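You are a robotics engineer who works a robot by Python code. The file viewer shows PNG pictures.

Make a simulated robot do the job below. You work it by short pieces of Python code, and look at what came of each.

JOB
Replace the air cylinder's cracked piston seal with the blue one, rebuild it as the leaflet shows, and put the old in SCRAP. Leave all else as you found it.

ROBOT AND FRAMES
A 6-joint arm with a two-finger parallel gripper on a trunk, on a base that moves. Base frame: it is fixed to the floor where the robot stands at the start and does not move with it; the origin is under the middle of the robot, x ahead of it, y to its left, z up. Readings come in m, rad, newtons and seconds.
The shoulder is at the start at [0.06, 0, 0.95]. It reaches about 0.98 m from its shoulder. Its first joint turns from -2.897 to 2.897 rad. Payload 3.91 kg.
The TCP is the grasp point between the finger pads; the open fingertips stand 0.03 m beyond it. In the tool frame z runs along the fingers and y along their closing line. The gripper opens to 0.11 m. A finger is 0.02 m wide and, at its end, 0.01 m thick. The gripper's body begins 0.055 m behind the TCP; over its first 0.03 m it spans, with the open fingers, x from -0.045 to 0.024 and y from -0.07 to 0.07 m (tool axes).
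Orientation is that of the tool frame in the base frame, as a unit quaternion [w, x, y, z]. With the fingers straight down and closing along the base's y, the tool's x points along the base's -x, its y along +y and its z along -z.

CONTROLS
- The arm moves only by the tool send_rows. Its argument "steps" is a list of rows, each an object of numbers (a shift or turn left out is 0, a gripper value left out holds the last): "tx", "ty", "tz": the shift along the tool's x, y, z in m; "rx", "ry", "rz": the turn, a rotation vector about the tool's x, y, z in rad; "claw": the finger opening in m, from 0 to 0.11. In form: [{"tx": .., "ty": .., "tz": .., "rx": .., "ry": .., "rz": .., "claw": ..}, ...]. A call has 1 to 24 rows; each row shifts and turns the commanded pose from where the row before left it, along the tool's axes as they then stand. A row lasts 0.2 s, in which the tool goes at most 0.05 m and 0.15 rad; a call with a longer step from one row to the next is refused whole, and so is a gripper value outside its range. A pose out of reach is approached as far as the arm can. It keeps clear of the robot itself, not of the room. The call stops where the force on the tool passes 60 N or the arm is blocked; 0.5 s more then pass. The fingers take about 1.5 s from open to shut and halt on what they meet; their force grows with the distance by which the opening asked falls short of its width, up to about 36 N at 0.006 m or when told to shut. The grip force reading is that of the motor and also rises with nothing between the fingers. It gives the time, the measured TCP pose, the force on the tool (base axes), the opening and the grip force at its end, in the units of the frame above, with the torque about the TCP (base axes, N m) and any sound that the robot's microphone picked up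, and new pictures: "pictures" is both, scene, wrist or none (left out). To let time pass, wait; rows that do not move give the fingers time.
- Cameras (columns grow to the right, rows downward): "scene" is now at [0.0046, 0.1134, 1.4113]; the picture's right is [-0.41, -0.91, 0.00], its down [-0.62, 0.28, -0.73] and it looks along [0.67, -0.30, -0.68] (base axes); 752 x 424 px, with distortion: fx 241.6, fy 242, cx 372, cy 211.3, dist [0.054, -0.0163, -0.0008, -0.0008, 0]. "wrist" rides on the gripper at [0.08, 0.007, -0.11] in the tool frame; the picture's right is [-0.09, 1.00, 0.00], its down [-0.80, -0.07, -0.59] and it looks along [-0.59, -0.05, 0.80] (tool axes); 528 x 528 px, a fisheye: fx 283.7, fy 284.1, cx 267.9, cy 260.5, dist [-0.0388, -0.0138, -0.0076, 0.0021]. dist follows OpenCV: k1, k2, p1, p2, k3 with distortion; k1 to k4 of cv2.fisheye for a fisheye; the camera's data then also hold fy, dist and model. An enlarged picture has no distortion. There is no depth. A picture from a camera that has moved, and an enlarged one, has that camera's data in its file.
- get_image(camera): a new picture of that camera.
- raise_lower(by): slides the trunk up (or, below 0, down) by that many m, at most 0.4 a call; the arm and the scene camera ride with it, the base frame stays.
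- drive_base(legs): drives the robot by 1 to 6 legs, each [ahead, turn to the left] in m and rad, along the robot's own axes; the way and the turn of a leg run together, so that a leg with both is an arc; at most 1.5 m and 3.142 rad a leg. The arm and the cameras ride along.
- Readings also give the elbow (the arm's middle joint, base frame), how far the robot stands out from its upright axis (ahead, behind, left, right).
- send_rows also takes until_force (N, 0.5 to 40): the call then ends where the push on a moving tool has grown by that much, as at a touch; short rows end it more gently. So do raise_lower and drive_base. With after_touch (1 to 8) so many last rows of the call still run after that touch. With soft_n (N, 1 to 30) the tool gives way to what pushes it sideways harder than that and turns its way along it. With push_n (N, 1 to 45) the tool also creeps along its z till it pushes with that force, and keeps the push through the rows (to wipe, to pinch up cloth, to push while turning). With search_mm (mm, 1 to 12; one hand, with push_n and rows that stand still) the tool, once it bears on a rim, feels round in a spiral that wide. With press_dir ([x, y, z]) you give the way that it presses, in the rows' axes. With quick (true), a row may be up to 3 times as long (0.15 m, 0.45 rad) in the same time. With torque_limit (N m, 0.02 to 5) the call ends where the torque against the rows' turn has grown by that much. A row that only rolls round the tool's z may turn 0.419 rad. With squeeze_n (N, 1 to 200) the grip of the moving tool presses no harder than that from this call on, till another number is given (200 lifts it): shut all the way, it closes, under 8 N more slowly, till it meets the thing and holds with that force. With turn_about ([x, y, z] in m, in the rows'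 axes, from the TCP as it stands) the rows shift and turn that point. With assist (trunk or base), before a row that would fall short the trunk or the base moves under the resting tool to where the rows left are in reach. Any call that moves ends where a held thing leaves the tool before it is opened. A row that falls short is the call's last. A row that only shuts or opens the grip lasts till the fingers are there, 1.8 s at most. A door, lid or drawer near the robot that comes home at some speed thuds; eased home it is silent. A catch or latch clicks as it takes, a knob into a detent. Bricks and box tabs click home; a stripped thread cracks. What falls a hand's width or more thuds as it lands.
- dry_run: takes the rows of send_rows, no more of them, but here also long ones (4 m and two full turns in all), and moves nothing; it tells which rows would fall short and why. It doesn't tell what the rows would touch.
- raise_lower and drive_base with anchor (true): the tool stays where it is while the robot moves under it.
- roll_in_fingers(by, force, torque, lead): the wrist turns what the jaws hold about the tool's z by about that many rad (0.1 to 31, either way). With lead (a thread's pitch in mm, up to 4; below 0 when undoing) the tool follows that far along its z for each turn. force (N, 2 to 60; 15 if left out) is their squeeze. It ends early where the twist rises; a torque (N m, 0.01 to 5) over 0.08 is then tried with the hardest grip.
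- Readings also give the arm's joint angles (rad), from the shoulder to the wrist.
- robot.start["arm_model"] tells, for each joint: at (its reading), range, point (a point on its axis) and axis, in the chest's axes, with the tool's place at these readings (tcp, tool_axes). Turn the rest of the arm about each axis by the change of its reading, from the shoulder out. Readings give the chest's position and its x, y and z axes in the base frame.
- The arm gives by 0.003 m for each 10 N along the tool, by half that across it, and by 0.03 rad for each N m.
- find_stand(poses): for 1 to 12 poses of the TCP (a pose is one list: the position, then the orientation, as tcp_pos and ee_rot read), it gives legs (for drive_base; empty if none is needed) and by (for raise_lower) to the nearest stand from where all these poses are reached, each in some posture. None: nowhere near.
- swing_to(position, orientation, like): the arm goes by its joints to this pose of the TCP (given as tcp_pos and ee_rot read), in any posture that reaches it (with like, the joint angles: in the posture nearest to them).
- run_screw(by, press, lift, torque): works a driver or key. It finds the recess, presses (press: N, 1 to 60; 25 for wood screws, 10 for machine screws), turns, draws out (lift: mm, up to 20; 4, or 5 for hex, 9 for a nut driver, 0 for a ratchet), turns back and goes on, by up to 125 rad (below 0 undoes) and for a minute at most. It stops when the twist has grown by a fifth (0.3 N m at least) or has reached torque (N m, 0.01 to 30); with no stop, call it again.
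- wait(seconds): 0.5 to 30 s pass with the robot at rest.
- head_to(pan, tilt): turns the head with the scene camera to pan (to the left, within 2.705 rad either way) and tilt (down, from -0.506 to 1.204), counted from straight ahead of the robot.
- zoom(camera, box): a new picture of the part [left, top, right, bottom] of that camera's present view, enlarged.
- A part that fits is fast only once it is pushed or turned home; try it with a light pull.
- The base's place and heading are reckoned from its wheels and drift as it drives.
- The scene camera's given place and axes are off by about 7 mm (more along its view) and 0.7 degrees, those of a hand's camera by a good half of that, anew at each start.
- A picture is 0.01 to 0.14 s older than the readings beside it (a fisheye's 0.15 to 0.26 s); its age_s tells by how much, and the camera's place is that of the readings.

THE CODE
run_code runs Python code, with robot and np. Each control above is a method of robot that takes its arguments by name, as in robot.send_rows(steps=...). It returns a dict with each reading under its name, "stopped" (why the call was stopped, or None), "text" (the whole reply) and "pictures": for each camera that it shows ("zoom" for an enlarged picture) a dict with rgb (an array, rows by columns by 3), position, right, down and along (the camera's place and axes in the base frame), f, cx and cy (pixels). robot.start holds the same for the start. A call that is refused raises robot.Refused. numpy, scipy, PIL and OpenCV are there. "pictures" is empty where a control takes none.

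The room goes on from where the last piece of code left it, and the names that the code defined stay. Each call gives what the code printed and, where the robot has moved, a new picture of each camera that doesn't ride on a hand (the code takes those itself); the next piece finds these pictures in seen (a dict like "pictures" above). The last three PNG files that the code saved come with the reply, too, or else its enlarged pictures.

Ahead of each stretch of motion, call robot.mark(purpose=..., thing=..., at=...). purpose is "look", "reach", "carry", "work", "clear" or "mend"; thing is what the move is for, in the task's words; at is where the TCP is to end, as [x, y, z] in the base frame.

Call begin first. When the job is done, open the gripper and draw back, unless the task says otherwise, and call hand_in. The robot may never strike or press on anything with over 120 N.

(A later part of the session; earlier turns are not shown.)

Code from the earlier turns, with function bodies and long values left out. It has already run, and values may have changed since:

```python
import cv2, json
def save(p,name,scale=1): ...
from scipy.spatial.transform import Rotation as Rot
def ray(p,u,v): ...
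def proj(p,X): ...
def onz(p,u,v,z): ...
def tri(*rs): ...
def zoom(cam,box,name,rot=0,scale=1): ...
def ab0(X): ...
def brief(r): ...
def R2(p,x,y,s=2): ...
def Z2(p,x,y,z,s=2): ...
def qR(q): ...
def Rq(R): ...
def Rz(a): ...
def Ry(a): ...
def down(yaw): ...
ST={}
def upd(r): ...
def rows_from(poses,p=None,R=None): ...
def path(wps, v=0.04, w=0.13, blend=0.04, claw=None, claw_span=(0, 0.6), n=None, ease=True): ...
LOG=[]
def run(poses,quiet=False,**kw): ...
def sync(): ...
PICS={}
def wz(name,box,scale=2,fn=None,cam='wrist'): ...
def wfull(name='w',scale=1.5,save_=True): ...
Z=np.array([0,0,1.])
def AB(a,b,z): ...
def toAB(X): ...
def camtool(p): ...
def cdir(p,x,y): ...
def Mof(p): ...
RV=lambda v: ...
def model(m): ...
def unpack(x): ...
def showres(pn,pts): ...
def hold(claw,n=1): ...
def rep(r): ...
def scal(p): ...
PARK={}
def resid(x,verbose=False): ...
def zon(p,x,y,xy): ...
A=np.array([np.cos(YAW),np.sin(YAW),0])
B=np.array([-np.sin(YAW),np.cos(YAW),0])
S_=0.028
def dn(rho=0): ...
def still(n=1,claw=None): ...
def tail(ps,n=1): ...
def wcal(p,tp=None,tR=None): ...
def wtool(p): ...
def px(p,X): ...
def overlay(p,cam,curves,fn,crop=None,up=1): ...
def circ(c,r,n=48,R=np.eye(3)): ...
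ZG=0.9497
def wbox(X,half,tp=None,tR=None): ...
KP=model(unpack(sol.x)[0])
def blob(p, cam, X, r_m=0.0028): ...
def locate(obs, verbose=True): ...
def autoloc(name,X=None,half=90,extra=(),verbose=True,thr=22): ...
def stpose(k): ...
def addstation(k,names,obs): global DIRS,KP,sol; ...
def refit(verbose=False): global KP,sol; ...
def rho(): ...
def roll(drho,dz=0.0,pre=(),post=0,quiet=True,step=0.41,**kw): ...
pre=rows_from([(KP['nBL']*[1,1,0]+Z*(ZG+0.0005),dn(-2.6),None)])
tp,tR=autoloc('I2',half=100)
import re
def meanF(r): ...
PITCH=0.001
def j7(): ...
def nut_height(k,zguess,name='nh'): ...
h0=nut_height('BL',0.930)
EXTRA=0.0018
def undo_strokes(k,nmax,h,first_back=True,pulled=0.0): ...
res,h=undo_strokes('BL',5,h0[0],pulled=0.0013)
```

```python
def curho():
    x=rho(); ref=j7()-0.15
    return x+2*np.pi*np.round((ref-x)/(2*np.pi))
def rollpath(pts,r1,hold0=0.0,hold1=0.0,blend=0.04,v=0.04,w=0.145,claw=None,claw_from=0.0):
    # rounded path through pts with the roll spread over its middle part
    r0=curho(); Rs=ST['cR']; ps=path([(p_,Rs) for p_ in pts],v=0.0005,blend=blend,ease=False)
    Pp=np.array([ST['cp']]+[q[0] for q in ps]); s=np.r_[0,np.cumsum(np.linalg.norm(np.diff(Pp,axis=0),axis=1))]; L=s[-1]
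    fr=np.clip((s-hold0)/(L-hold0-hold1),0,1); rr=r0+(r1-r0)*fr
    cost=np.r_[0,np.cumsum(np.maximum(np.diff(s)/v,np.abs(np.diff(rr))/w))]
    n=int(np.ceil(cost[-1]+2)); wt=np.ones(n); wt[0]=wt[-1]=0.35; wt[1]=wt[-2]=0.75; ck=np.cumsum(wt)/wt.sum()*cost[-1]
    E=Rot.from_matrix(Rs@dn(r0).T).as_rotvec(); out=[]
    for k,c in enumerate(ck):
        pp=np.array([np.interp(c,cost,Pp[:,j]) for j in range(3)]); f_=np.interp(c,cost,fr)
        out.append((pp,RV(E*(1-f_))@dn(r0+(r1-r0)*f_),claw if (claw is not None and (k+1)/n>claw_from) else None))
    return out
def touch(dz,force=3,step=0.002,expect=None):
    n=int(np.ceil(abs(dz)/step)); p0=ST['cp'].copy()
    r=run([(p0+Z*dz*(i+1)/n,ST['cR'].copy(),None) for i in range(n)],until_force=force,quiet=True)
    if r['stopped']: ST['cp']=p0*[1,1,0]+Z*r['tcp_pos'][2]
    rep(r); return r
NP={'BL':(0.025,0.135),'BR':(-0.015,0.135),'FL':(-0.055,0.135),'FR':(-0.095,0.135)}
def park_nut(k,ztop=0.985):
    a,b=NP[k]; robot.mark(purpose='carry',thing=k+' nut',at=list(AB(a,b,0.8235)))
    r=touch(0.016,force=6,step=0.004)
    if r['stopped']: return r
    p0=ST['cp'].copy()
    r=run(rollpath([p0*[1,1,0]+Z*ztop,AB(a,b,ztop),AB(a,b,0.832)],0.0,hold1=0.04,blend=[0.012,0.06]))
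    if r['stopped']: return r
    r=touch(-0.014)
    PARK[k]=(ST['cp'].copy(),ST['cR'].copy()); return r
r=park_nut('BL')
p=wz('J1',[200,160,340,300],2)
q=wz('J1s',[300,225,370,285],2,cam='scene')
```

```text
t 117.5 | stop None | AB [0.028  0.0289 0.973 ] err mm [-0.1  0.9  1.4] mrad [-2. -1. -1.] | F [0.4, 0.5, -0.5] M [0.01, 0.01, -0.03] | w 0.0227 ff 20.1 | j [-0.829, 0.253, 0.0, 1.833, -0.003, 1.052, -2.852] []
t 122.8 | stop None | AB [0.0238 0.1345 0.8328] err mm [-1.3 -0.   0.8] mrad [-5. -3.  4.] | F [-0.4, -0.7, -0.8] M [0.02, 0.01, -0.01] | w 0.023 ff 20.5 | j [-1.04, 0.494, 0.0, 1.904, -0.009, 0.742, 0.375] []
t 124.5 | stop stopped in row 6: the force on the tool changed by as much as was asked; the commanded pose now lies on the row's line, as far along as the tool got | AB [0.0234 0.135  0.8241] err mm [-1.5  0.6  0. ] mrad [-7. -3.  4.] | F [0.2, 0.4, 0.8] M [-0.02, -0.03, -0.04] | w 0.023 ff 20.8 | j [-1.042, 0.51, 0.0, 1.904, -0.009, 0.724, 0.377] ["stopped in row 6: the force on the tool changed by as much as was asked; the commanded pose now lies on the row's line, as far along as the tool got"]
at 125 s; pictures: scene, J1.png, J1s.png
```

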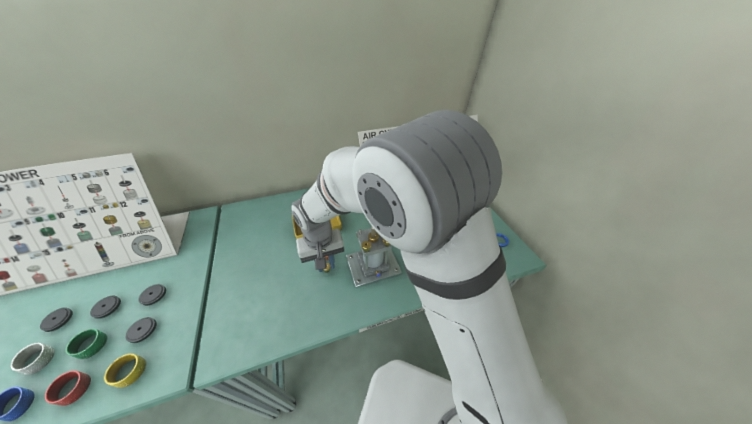

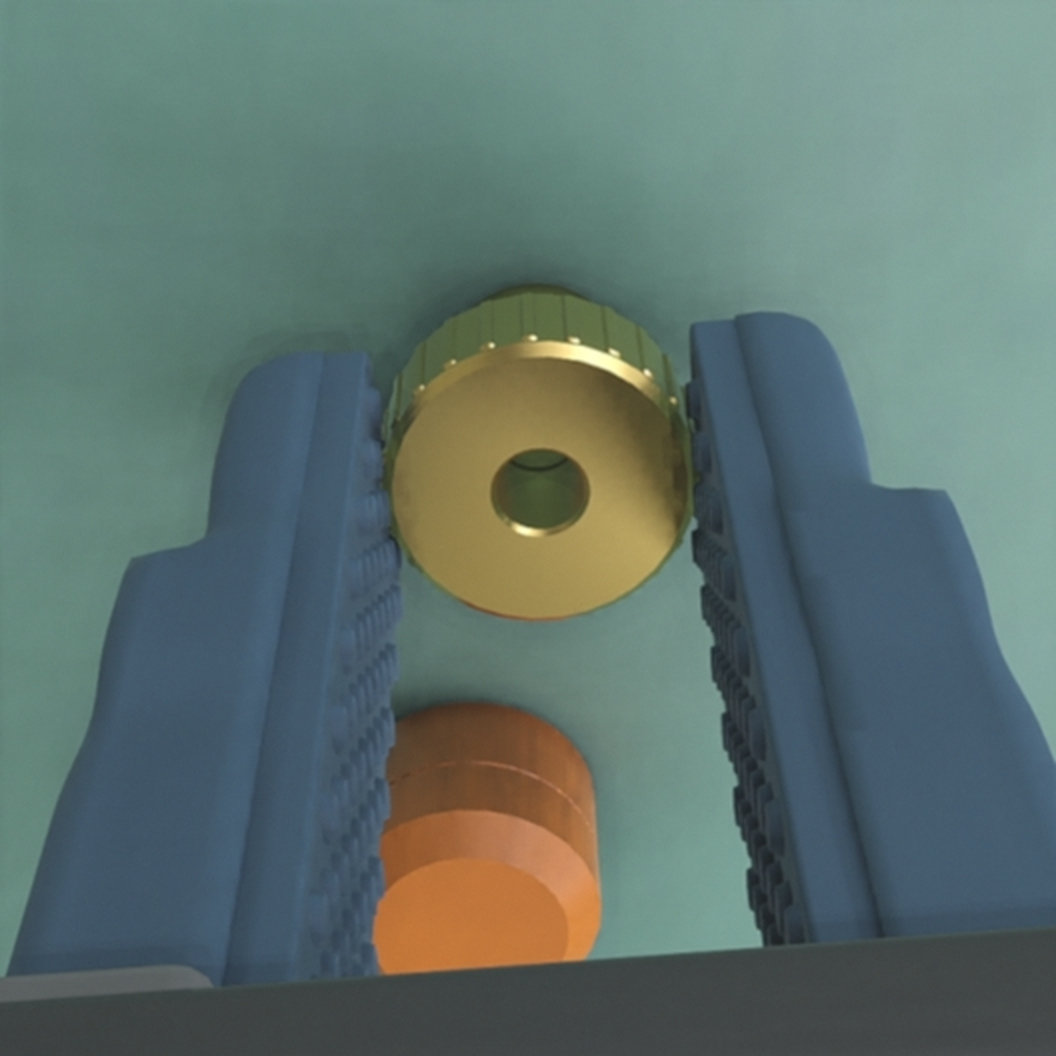

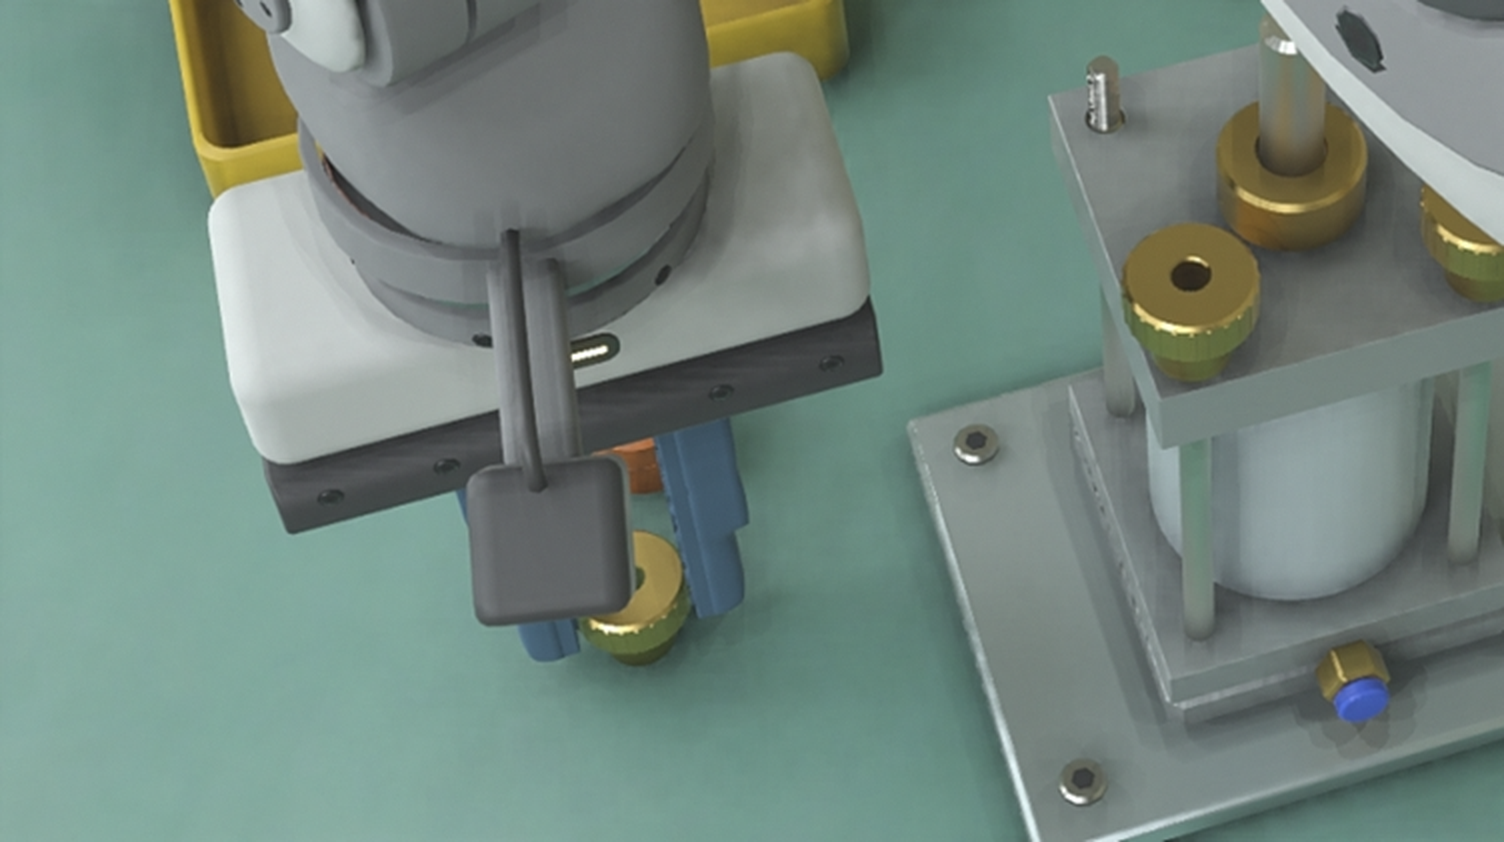

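```python
ST['cR']=RV([-0.005,-0.003,0])@ST['cR']
NP={'BL':(0.025,0.135),'FR':(-0.015,0.135),'BR':(-0.055,0.135),'FL':(-0.095,0.135)}
NAME={'BL':'back left nut','FR':'front right nut','BR':'back right nut','FL':'front left nut'}
ZG=0.9495
def nxy(k): return KP['n'+k]*[1,1,0]
def goto_nut(k,prev,ztop=1.0):
    robot.mark(purpose='clear',thing=NAME[prev],at=list(ST['cp']+Z*0.03))
    r=run(hold(0.031),quiet=True)
    robot.mark(purpose='reach',thing=NAME[k],at=list(nxy(k)+Z*ZG))
    p0=ST['cp'].copy()
    ps=rollpath([p0*[1,1,0]+Z*ztop,nxy(k)+Z*ztop,nxy(k)+Z*0.964],2.68,hold0=0.03,hold1=0.0,blend=[0.04,0.015])
    last=ps[-1]; ps+=[(nxy(k)+Z*z,last[1],0.031) for z in (0.961,0.957,0.953,0.9505,ZG,ZG,ZG,ZG)]
    r=run(ps); return r
r=goto_nut('FR','BL')
p=wz('K1',[200,160,340,300],2)
tp,tR=autoloc('K2',half=100,thr=12)
q=wz('K1s',[300,205,410,285],2,cam='scene')
```

```text
t 131.5 | stop None | AB [-0.0286 -0.0285  0.9486] err mm [-0.9  0.  -0.9] mrad [-0.  2. -2.] | F [0.0, -0.2, -0.7] M [0.01, 0.0, -0.01] | w 0.0309 ff 0.2 | j [-0.714, 0.143, 0.0, 2.053, 0.0, 0.946, 2.728] ['mean force: [0.29, 0.06, -0.05]']
screws [(400, 421), (827, 622)]
true AB [-0.0289 -0.0285  0.9485] true-cmd mm (A,B,z) [-1.18 -0.25 -1.01] rot [-0.1  1.4 -3.6] | from reading [-0.6  0.4 -0.3  0.3  0.5 -1.8] res [ 0.9 -1.3 -1.3  1.6]
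at 132 s; pictures: scene, K1.png, K2.png, K1s.png
```

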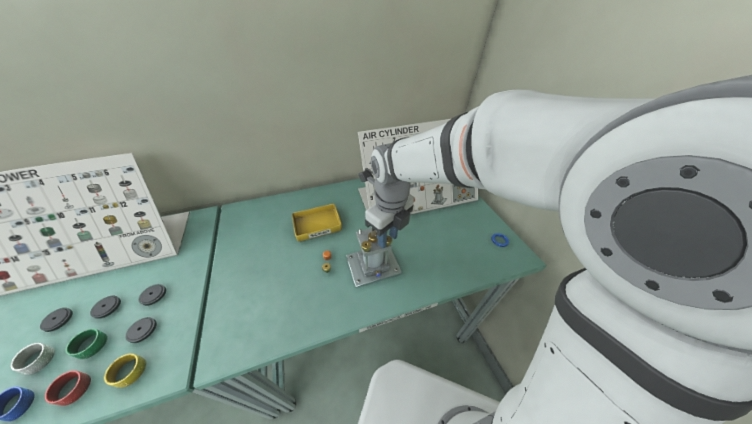

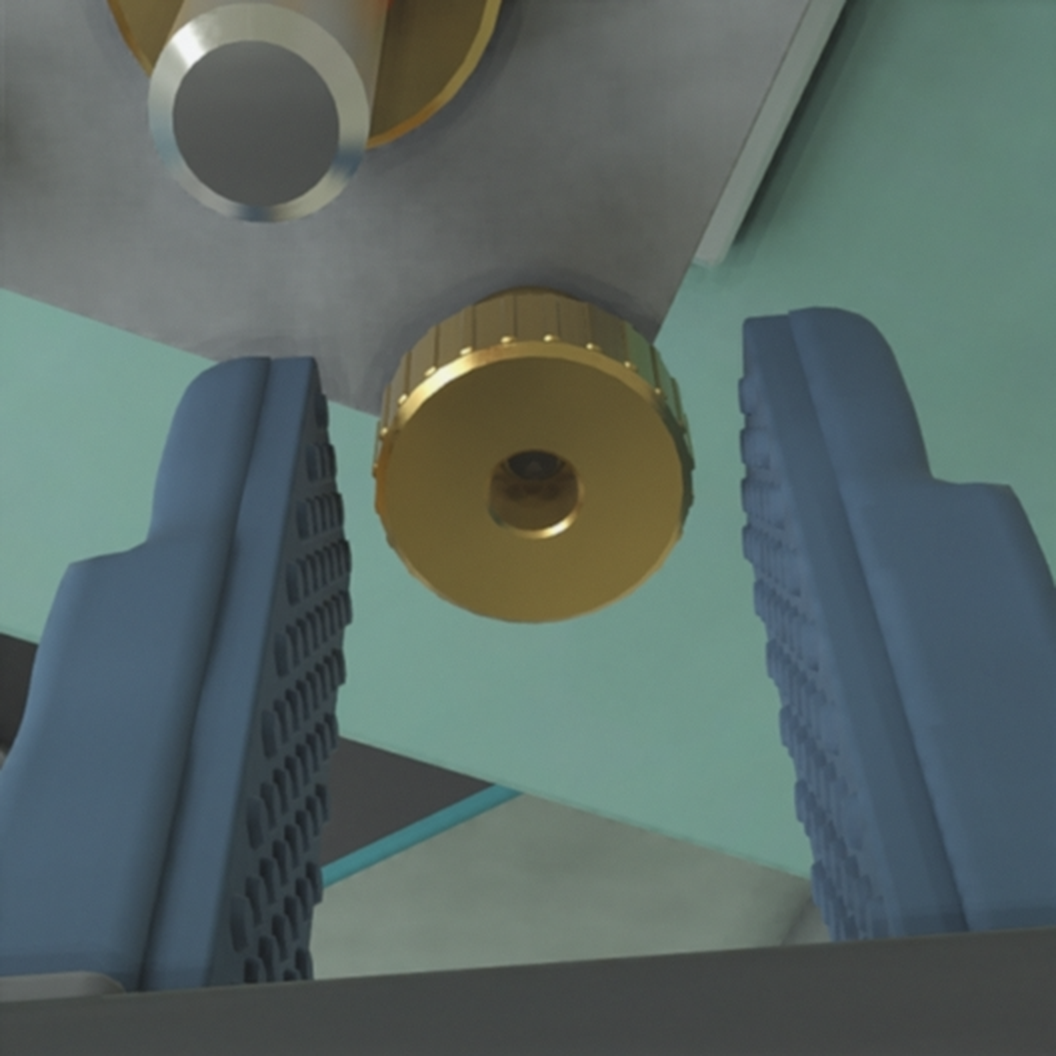

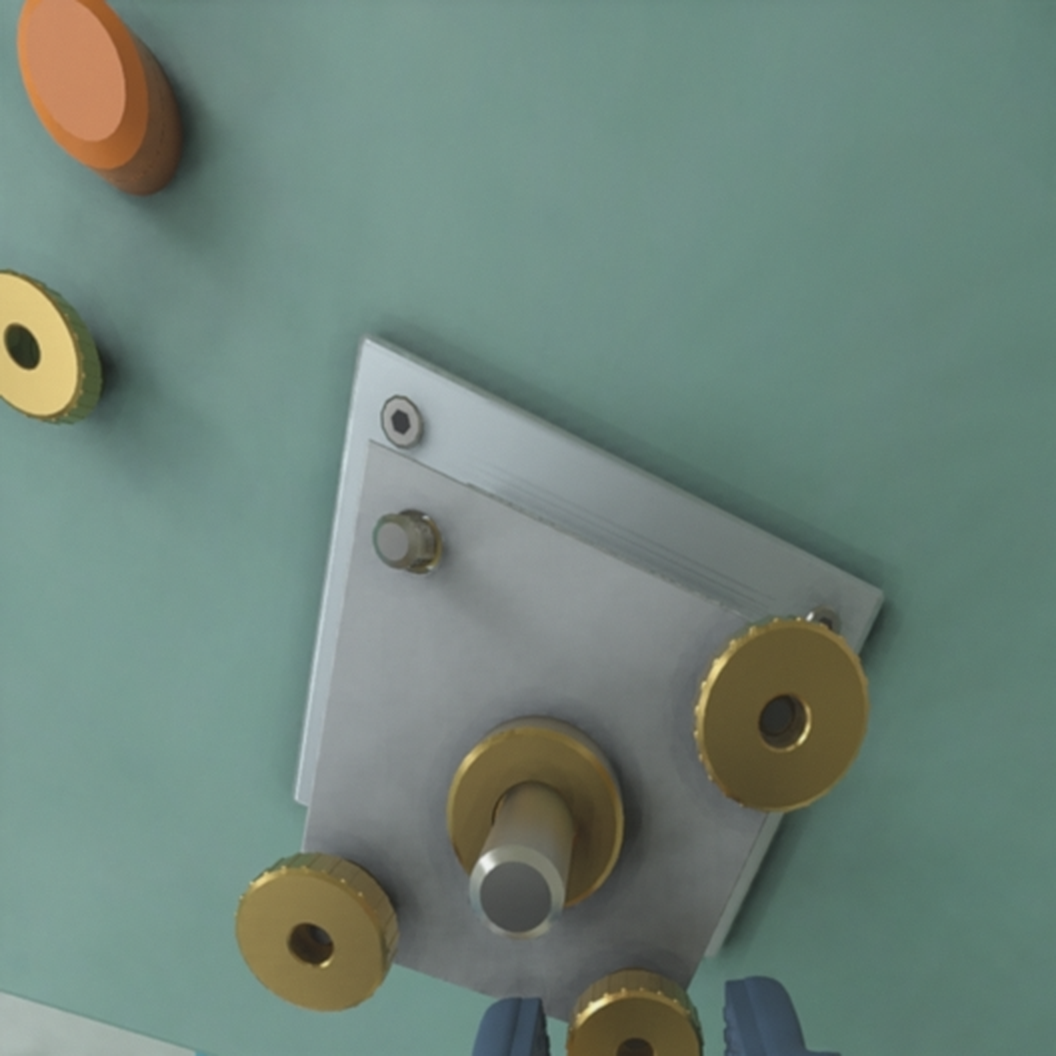

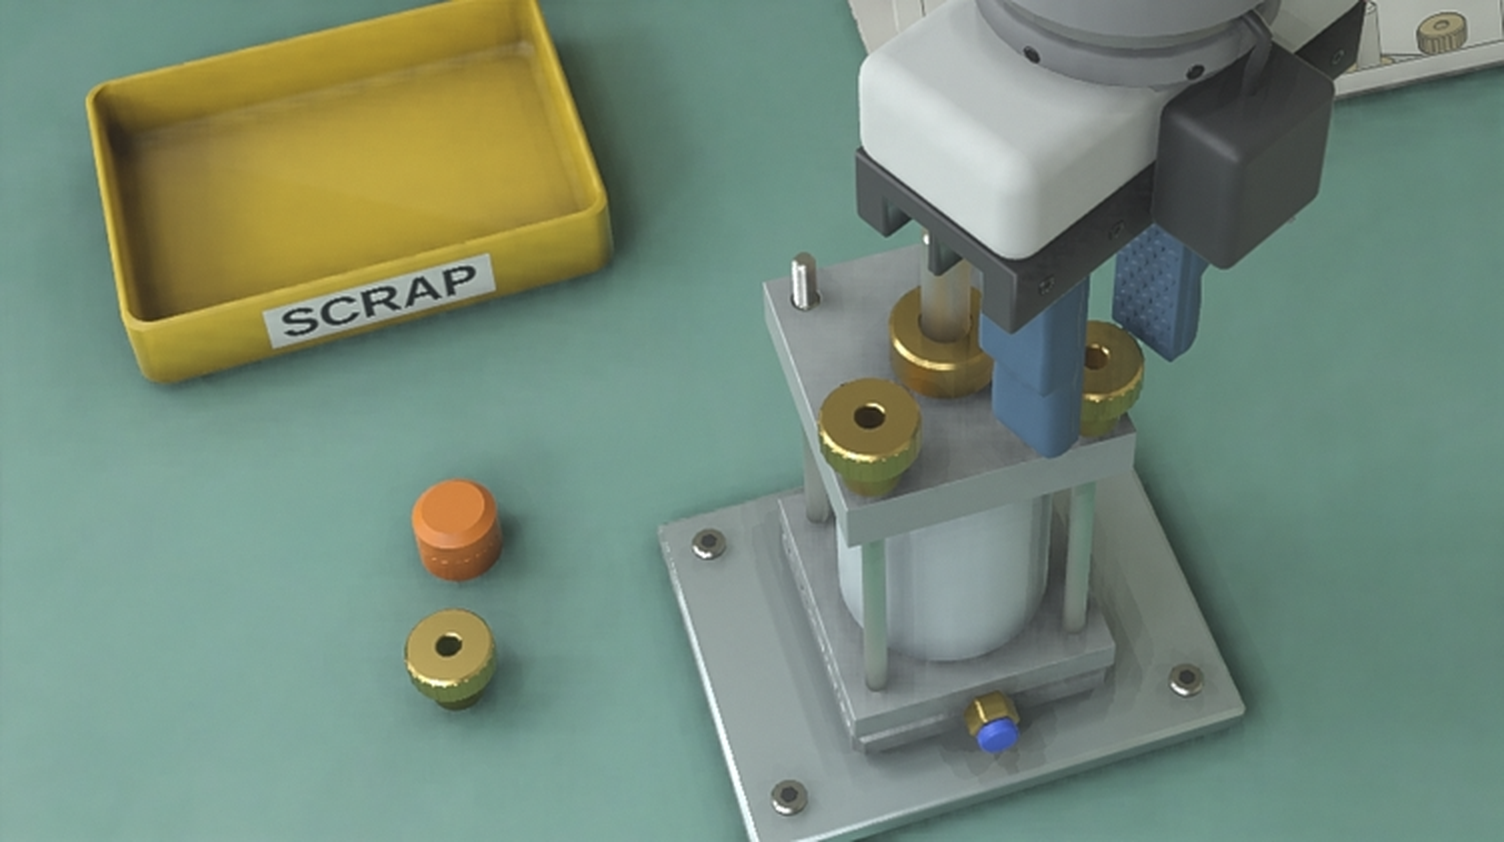

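```python
def undo(k,tp=None,n=5):
    robot.mark(purpose='work',thing=NAME[k],at=list(nxy(k)+Z*(ZG+0.006)))
    pre=[]
    if tp is not None:
        ST['cp']=tp.copy(); pre=rows_from([(nxy(k)+Z*ZG,ST['cR'],None)])
    for i in range(n):
        if i>0:
            r=roll(2.85-j7(),pre=[{'claw':0.0295}])
            if r['stopped']: rep(r); return r
        d=-2.85-j7(); rise=abs(d)/(2*np.pi)*0.00105
        r=roll(d,dz=rise+(EXTRA if i==n-1 else 0),pre=(pre+[{'claw':0.017}]) if i==0 else [{'claw':0.0195}],post=2 if i==n-1 else 0)
        print(i,'t',r['time'],'z cmd %.4f'%ST['cp'][2],'AB',toAB(ST['p']),'F',meanF(r),'M',r['moment'],'w',r['width'],[l for l in r['text'].split('\n') if 'heard' in l])
        if r['stopped']: rep(r); return r
    return r
r=undo('FR',tp)
print(nut_height('FR',0.932))
q=wz('K3s',[350,212,404,262],2,cam='scene')
p=wz('K3',[200,160,340,300],2)
```

```text
0 t 135.4 z cmd 0.9504 AB [-0.0266 -0.028   0.9517] F [-1.2  1.  -3.7] M [-0.02, -0.08, -0.01] w 0.0226 []
1 t 142.9 z cmd 0.9514 AB [-0.0273 -0.028   0.9531] F [0.1 0.8 0.7] M [0.04, 0.04, -0.05] w 0.0229 []
2 t 150.5 z cmd 0.9523 AB [-0.0268 -0.0282  0.9542] F [-2.3  0.5  0.1] M [0.1, 0.02, -0.03] w 0.0224 []
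3 t 158.0 z cmd 0.9533 AB [-0.0277 -0.0271  0.955 ] F [-0.5  0.5 -1.8] M [0.0, -0.02, -0.03] w 0.0227 []
4 t 165.9 z cmd 0.9560 AB [-0.0263 -0.0282  0.9579] F [ 0.38 -0.06 -0.78] M [0.02, -0.01, -0.03] w 0.0225 []
(np.float64(0.9320901734499724), np.float64(-0.5058507786021664))
at 166 s; pictures: scene, K3s.png, K3.png
```

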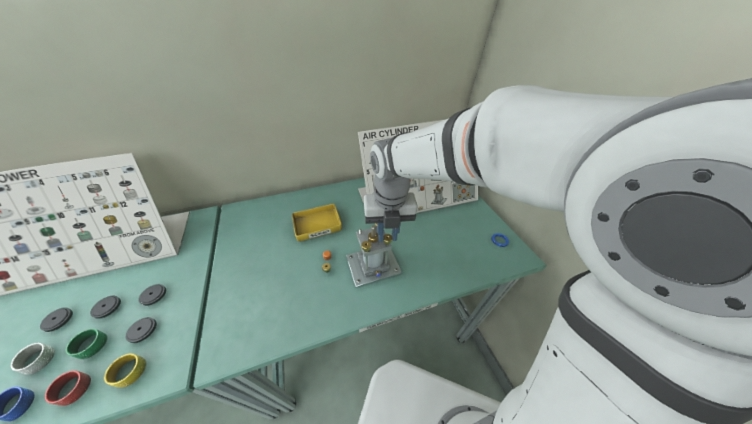

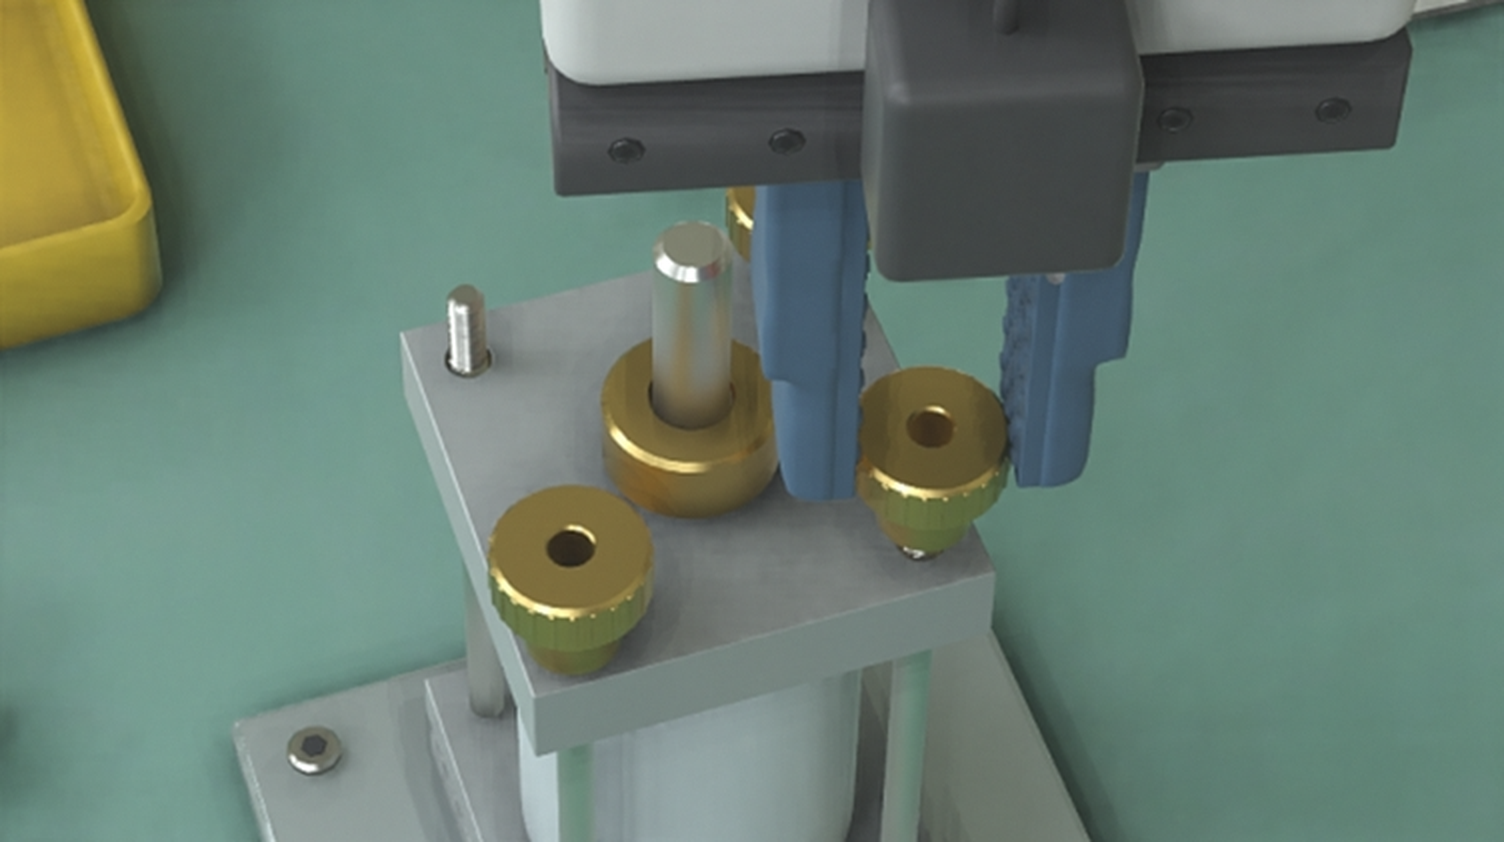

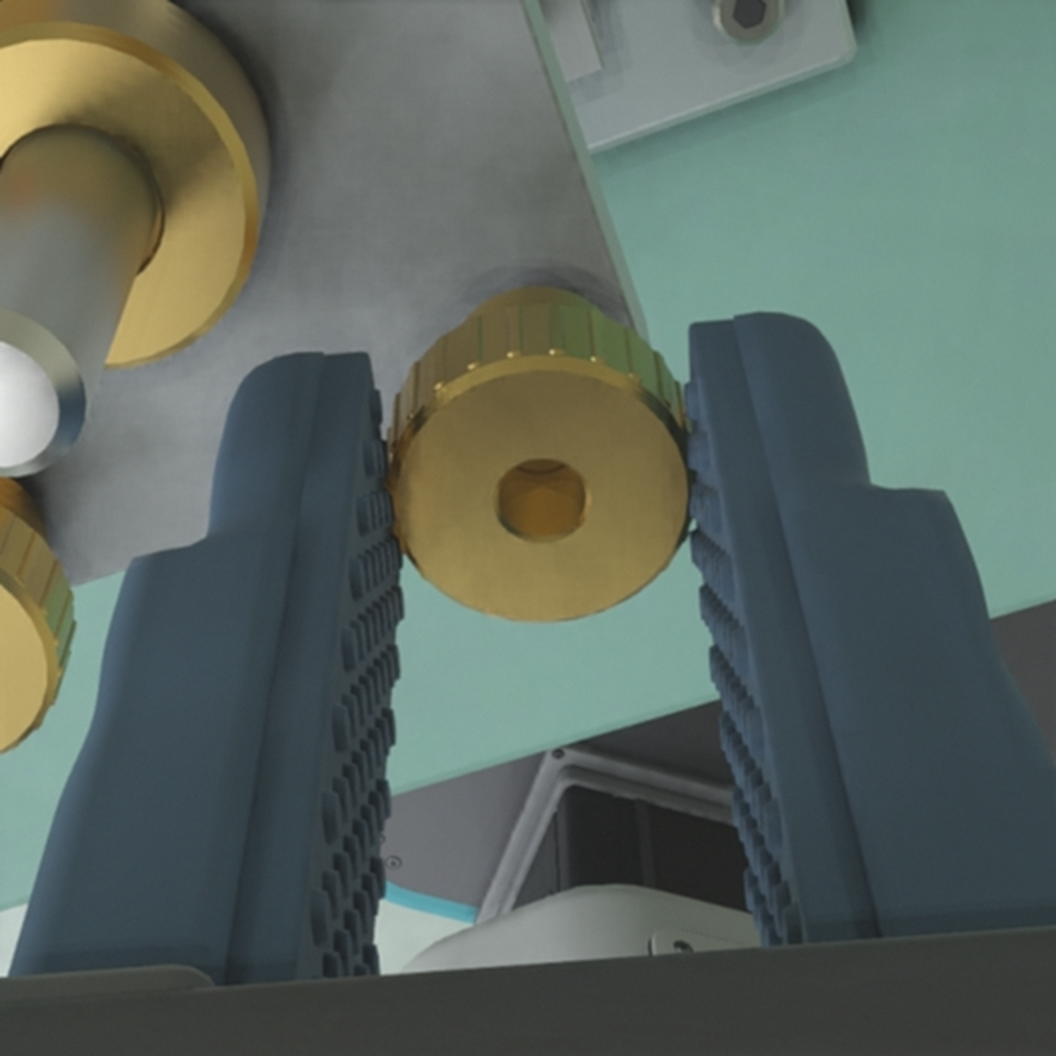

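```python
ST['cp']=ST['cp']+Z*0.001+A*0.0006
def park_nut(k,ztop=0.985):
    a,b=NP[k]; robot.mark(purpose='carry',thing=NAME[k],at=list(AB(a,b,0.8235)))
    r=touch(0.014,force=6,step=0.0047)
    if r['stopped']: return None
    p0=ST['cp'].copy()
    r=run(rollpath([p0*[1,1,0]+Z*ztop,AB(a,b,ztop),AB(a,b,0.833)],0.0,hold1=0.04,blend=[0.012,0.05]))
    if r['stopped']: return None
    r=touch(-0.016)
    PARK[k]=(ST['cp'].copy(),ST['cR'].copy()); return r
r=park_nut('FR',1.005)
p=wz('J2',[200,160,340,300],2)
if r is not None and r['stopped'] and abs(ST['cp'][2]-0.824)<0.004:
    r=goto_nut('BR','FR',1.005)
    p=wz('K1',[200,160,340,300],2)
    tp,tR=autoloc('K2',half=100,thr=12)
```

```text
t 166.9 | stop None | AB [-0.027  -0.0279  0.9727] err mm [0.2 0.3 1.7] mrad [-4.  1.  4.] | F [0.1, -0.1, -0.3] M [0.0, 0.04, 0.0] | w 0.0225 ff 19.3 | j [-0.716, 0.119, 0.0, 2.012, -0.005, 1.011, -2.847] []
t 171.9 | stop None | AB [-0.0142  0.1352  0.8339] err mm [ 0.9 -0.   0.9] mrad [-2. -2.  2.] | F [0.9, -0.2, 0.2] M [-0.02, 0.0, -0.02] | w 0.0225 ff 19.3 | j [-1.072, 0.426, 0.0, 2.016, -0.005, 0.698, 0.408] []
t 173.7 | stop stopped in row 7: the force on the tool changed by as much as was asked; the commanded pose now lies on the row's line, as far along as the tool got | AB [-0.0149  0.1358  0.8263] err mm [0.4 0.8 0. ] mrad [-2. -2.  2.] | F [0.7, 1.5, 1.5] M [0.03, 0.0, 0.0] | w 0.0225 ff 20.0 | j [-1.07, 0.438, 0.0, 2.025, -0.003, 0.677, 0.407] ["stopped in row 7: the force on the tool changed by as much as was asked; the commanded pose now lies on the row's line, as far along as the tool got"]
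t 181.3 | stop None | AB [ 0.0278 -0.0284  0.95  ] err mm [-0.7 -0.2  0.5] mrad [ 0.  0. -0.] | F [-0.1, -0.3, 0.0] M [-0.02, 0.0, -0.02] | w 0.0305 ff 0.2 | j [-0.707, 0.267, 0.0, 1.881, 0.002, 0.991, 2.717] ['mean force: [0.17, -0.16, 0.18]']
screws [(399, 357), (883, 559)]
true AB [ 0.0286 -0.0286  0.9497] true-cmd mm (A,B,z) [ 0.24 -0.53  0.21] rot [ 0.4 -1.2  1.3] | from reading [ 0.1  0.3 -0.5  0.3 -0.1  0.6] res [ 0.3  0.6 -0.5 -0.8]
at 181 s; pictures: scene, J2.png, K1.png, K2.png
```

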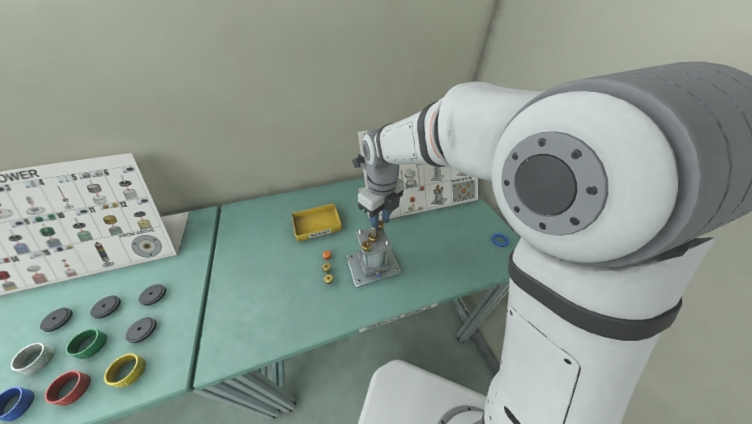

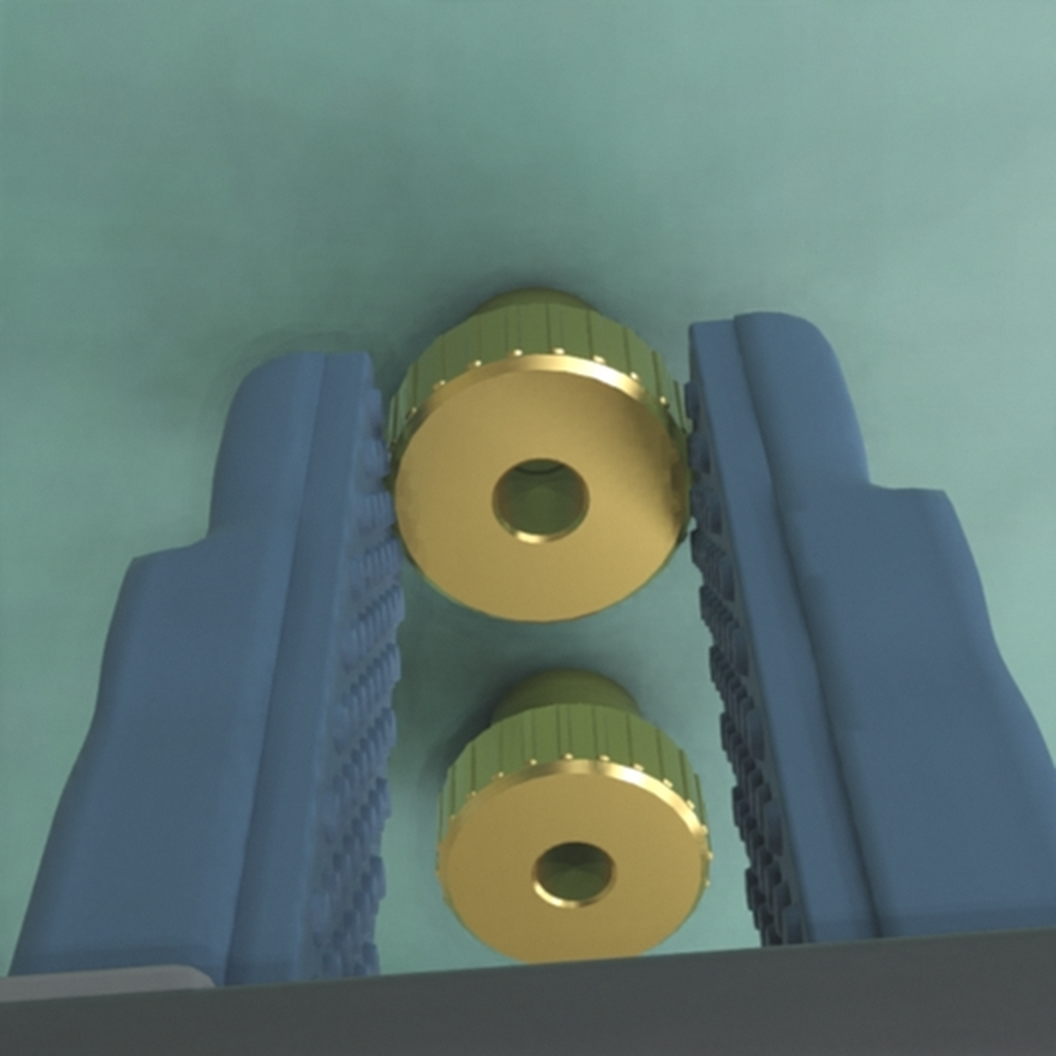

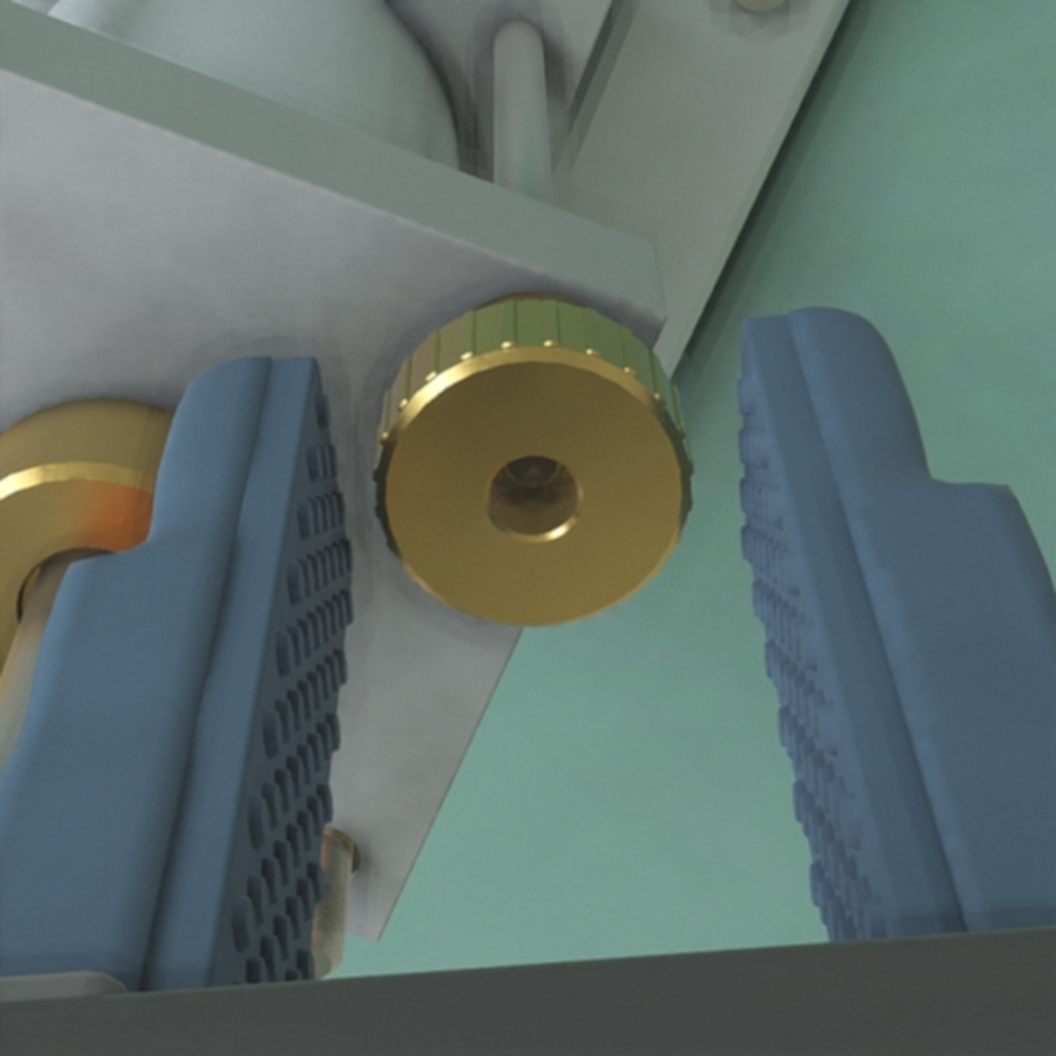

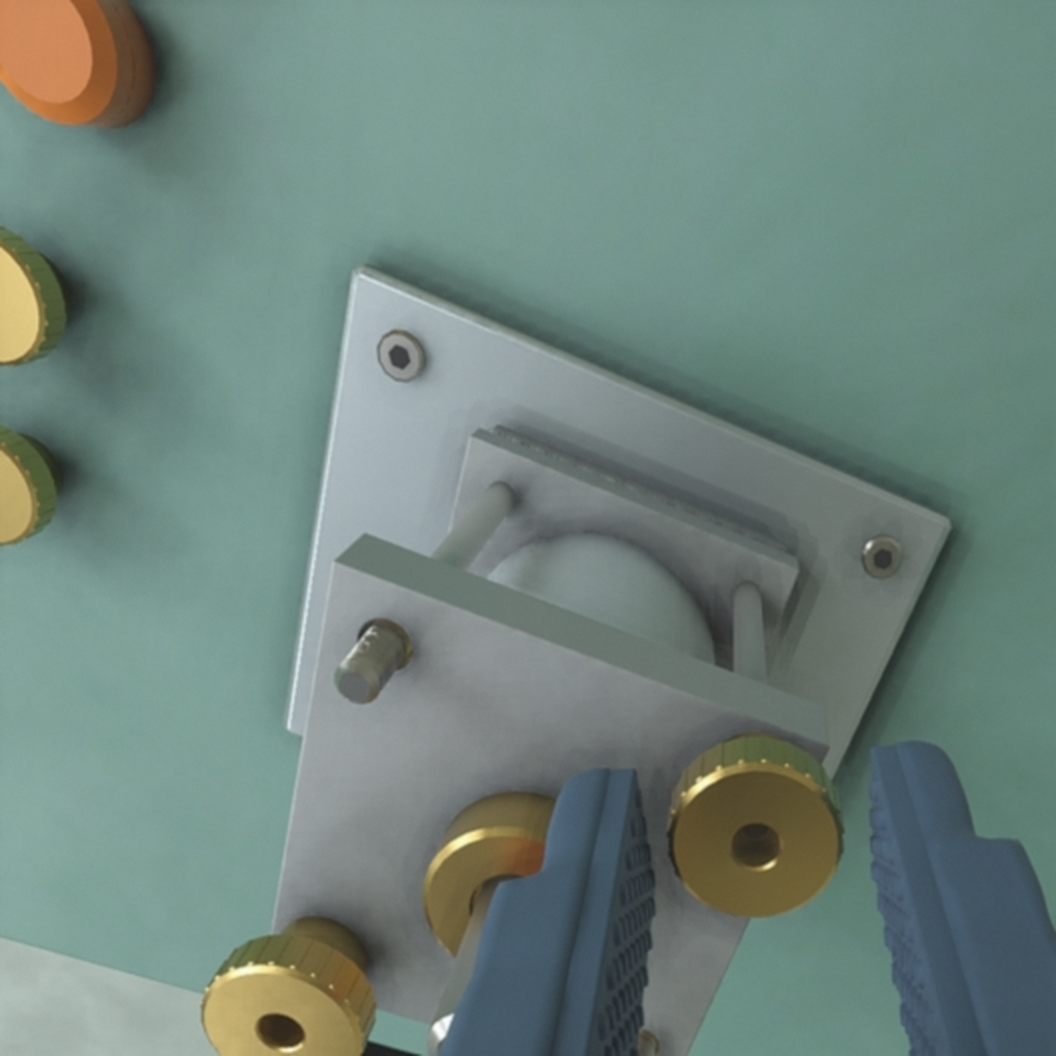

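```python
r=undo('BR',ST['cp']-B*0.0004)
print(nut_height('BR',0.932))
q=wz('K3s',[350,205,404,255],2,cam='scene')
p=wz('K3',[200,160,340,300],2)
```

```text
0 t 185.8 z cmd 0.9504 AB [ 0.028  -0.0277  0.9504] F [-1.2 -0.8 -4.5] M [0.02, -0.05, 0.07] w 0.0223 []
1 t 194.1 z cmd 0.9514 AB [ 0.0278 -0.0269  0.9523] F [-0.8 -0.4 -3.8] M [0.04, -0.01, -0.01] w 0.023 []
2 t 202.3 z cmd 0.9523 AB [ 0.0287 -0.0283  0.9544] F [-0.9 -3.6 -1.8] M [0.0, -0.07, -0.02] w 0.0228 []
3 t 210.3 z cmd 0.9533 AB [ 0.0278 -0.0279  0.9547] F [-0.9 -3.4 -0.4] M [-0.01, -0.1, -0.05] w 0.0224 []
4 t 218.4 z cmd 0.9560 AB [ 0.0288 -0.0267  0.9595] F [ 0.35 -0.04 -0.27] M [-0.03, 0.03, 0.0] w 0.0225 []
(np.float64(0.9330794476013191), np.float64(-1.918265010311245))
at 218 s; pictures: scene, K3s.png, K3.png
```

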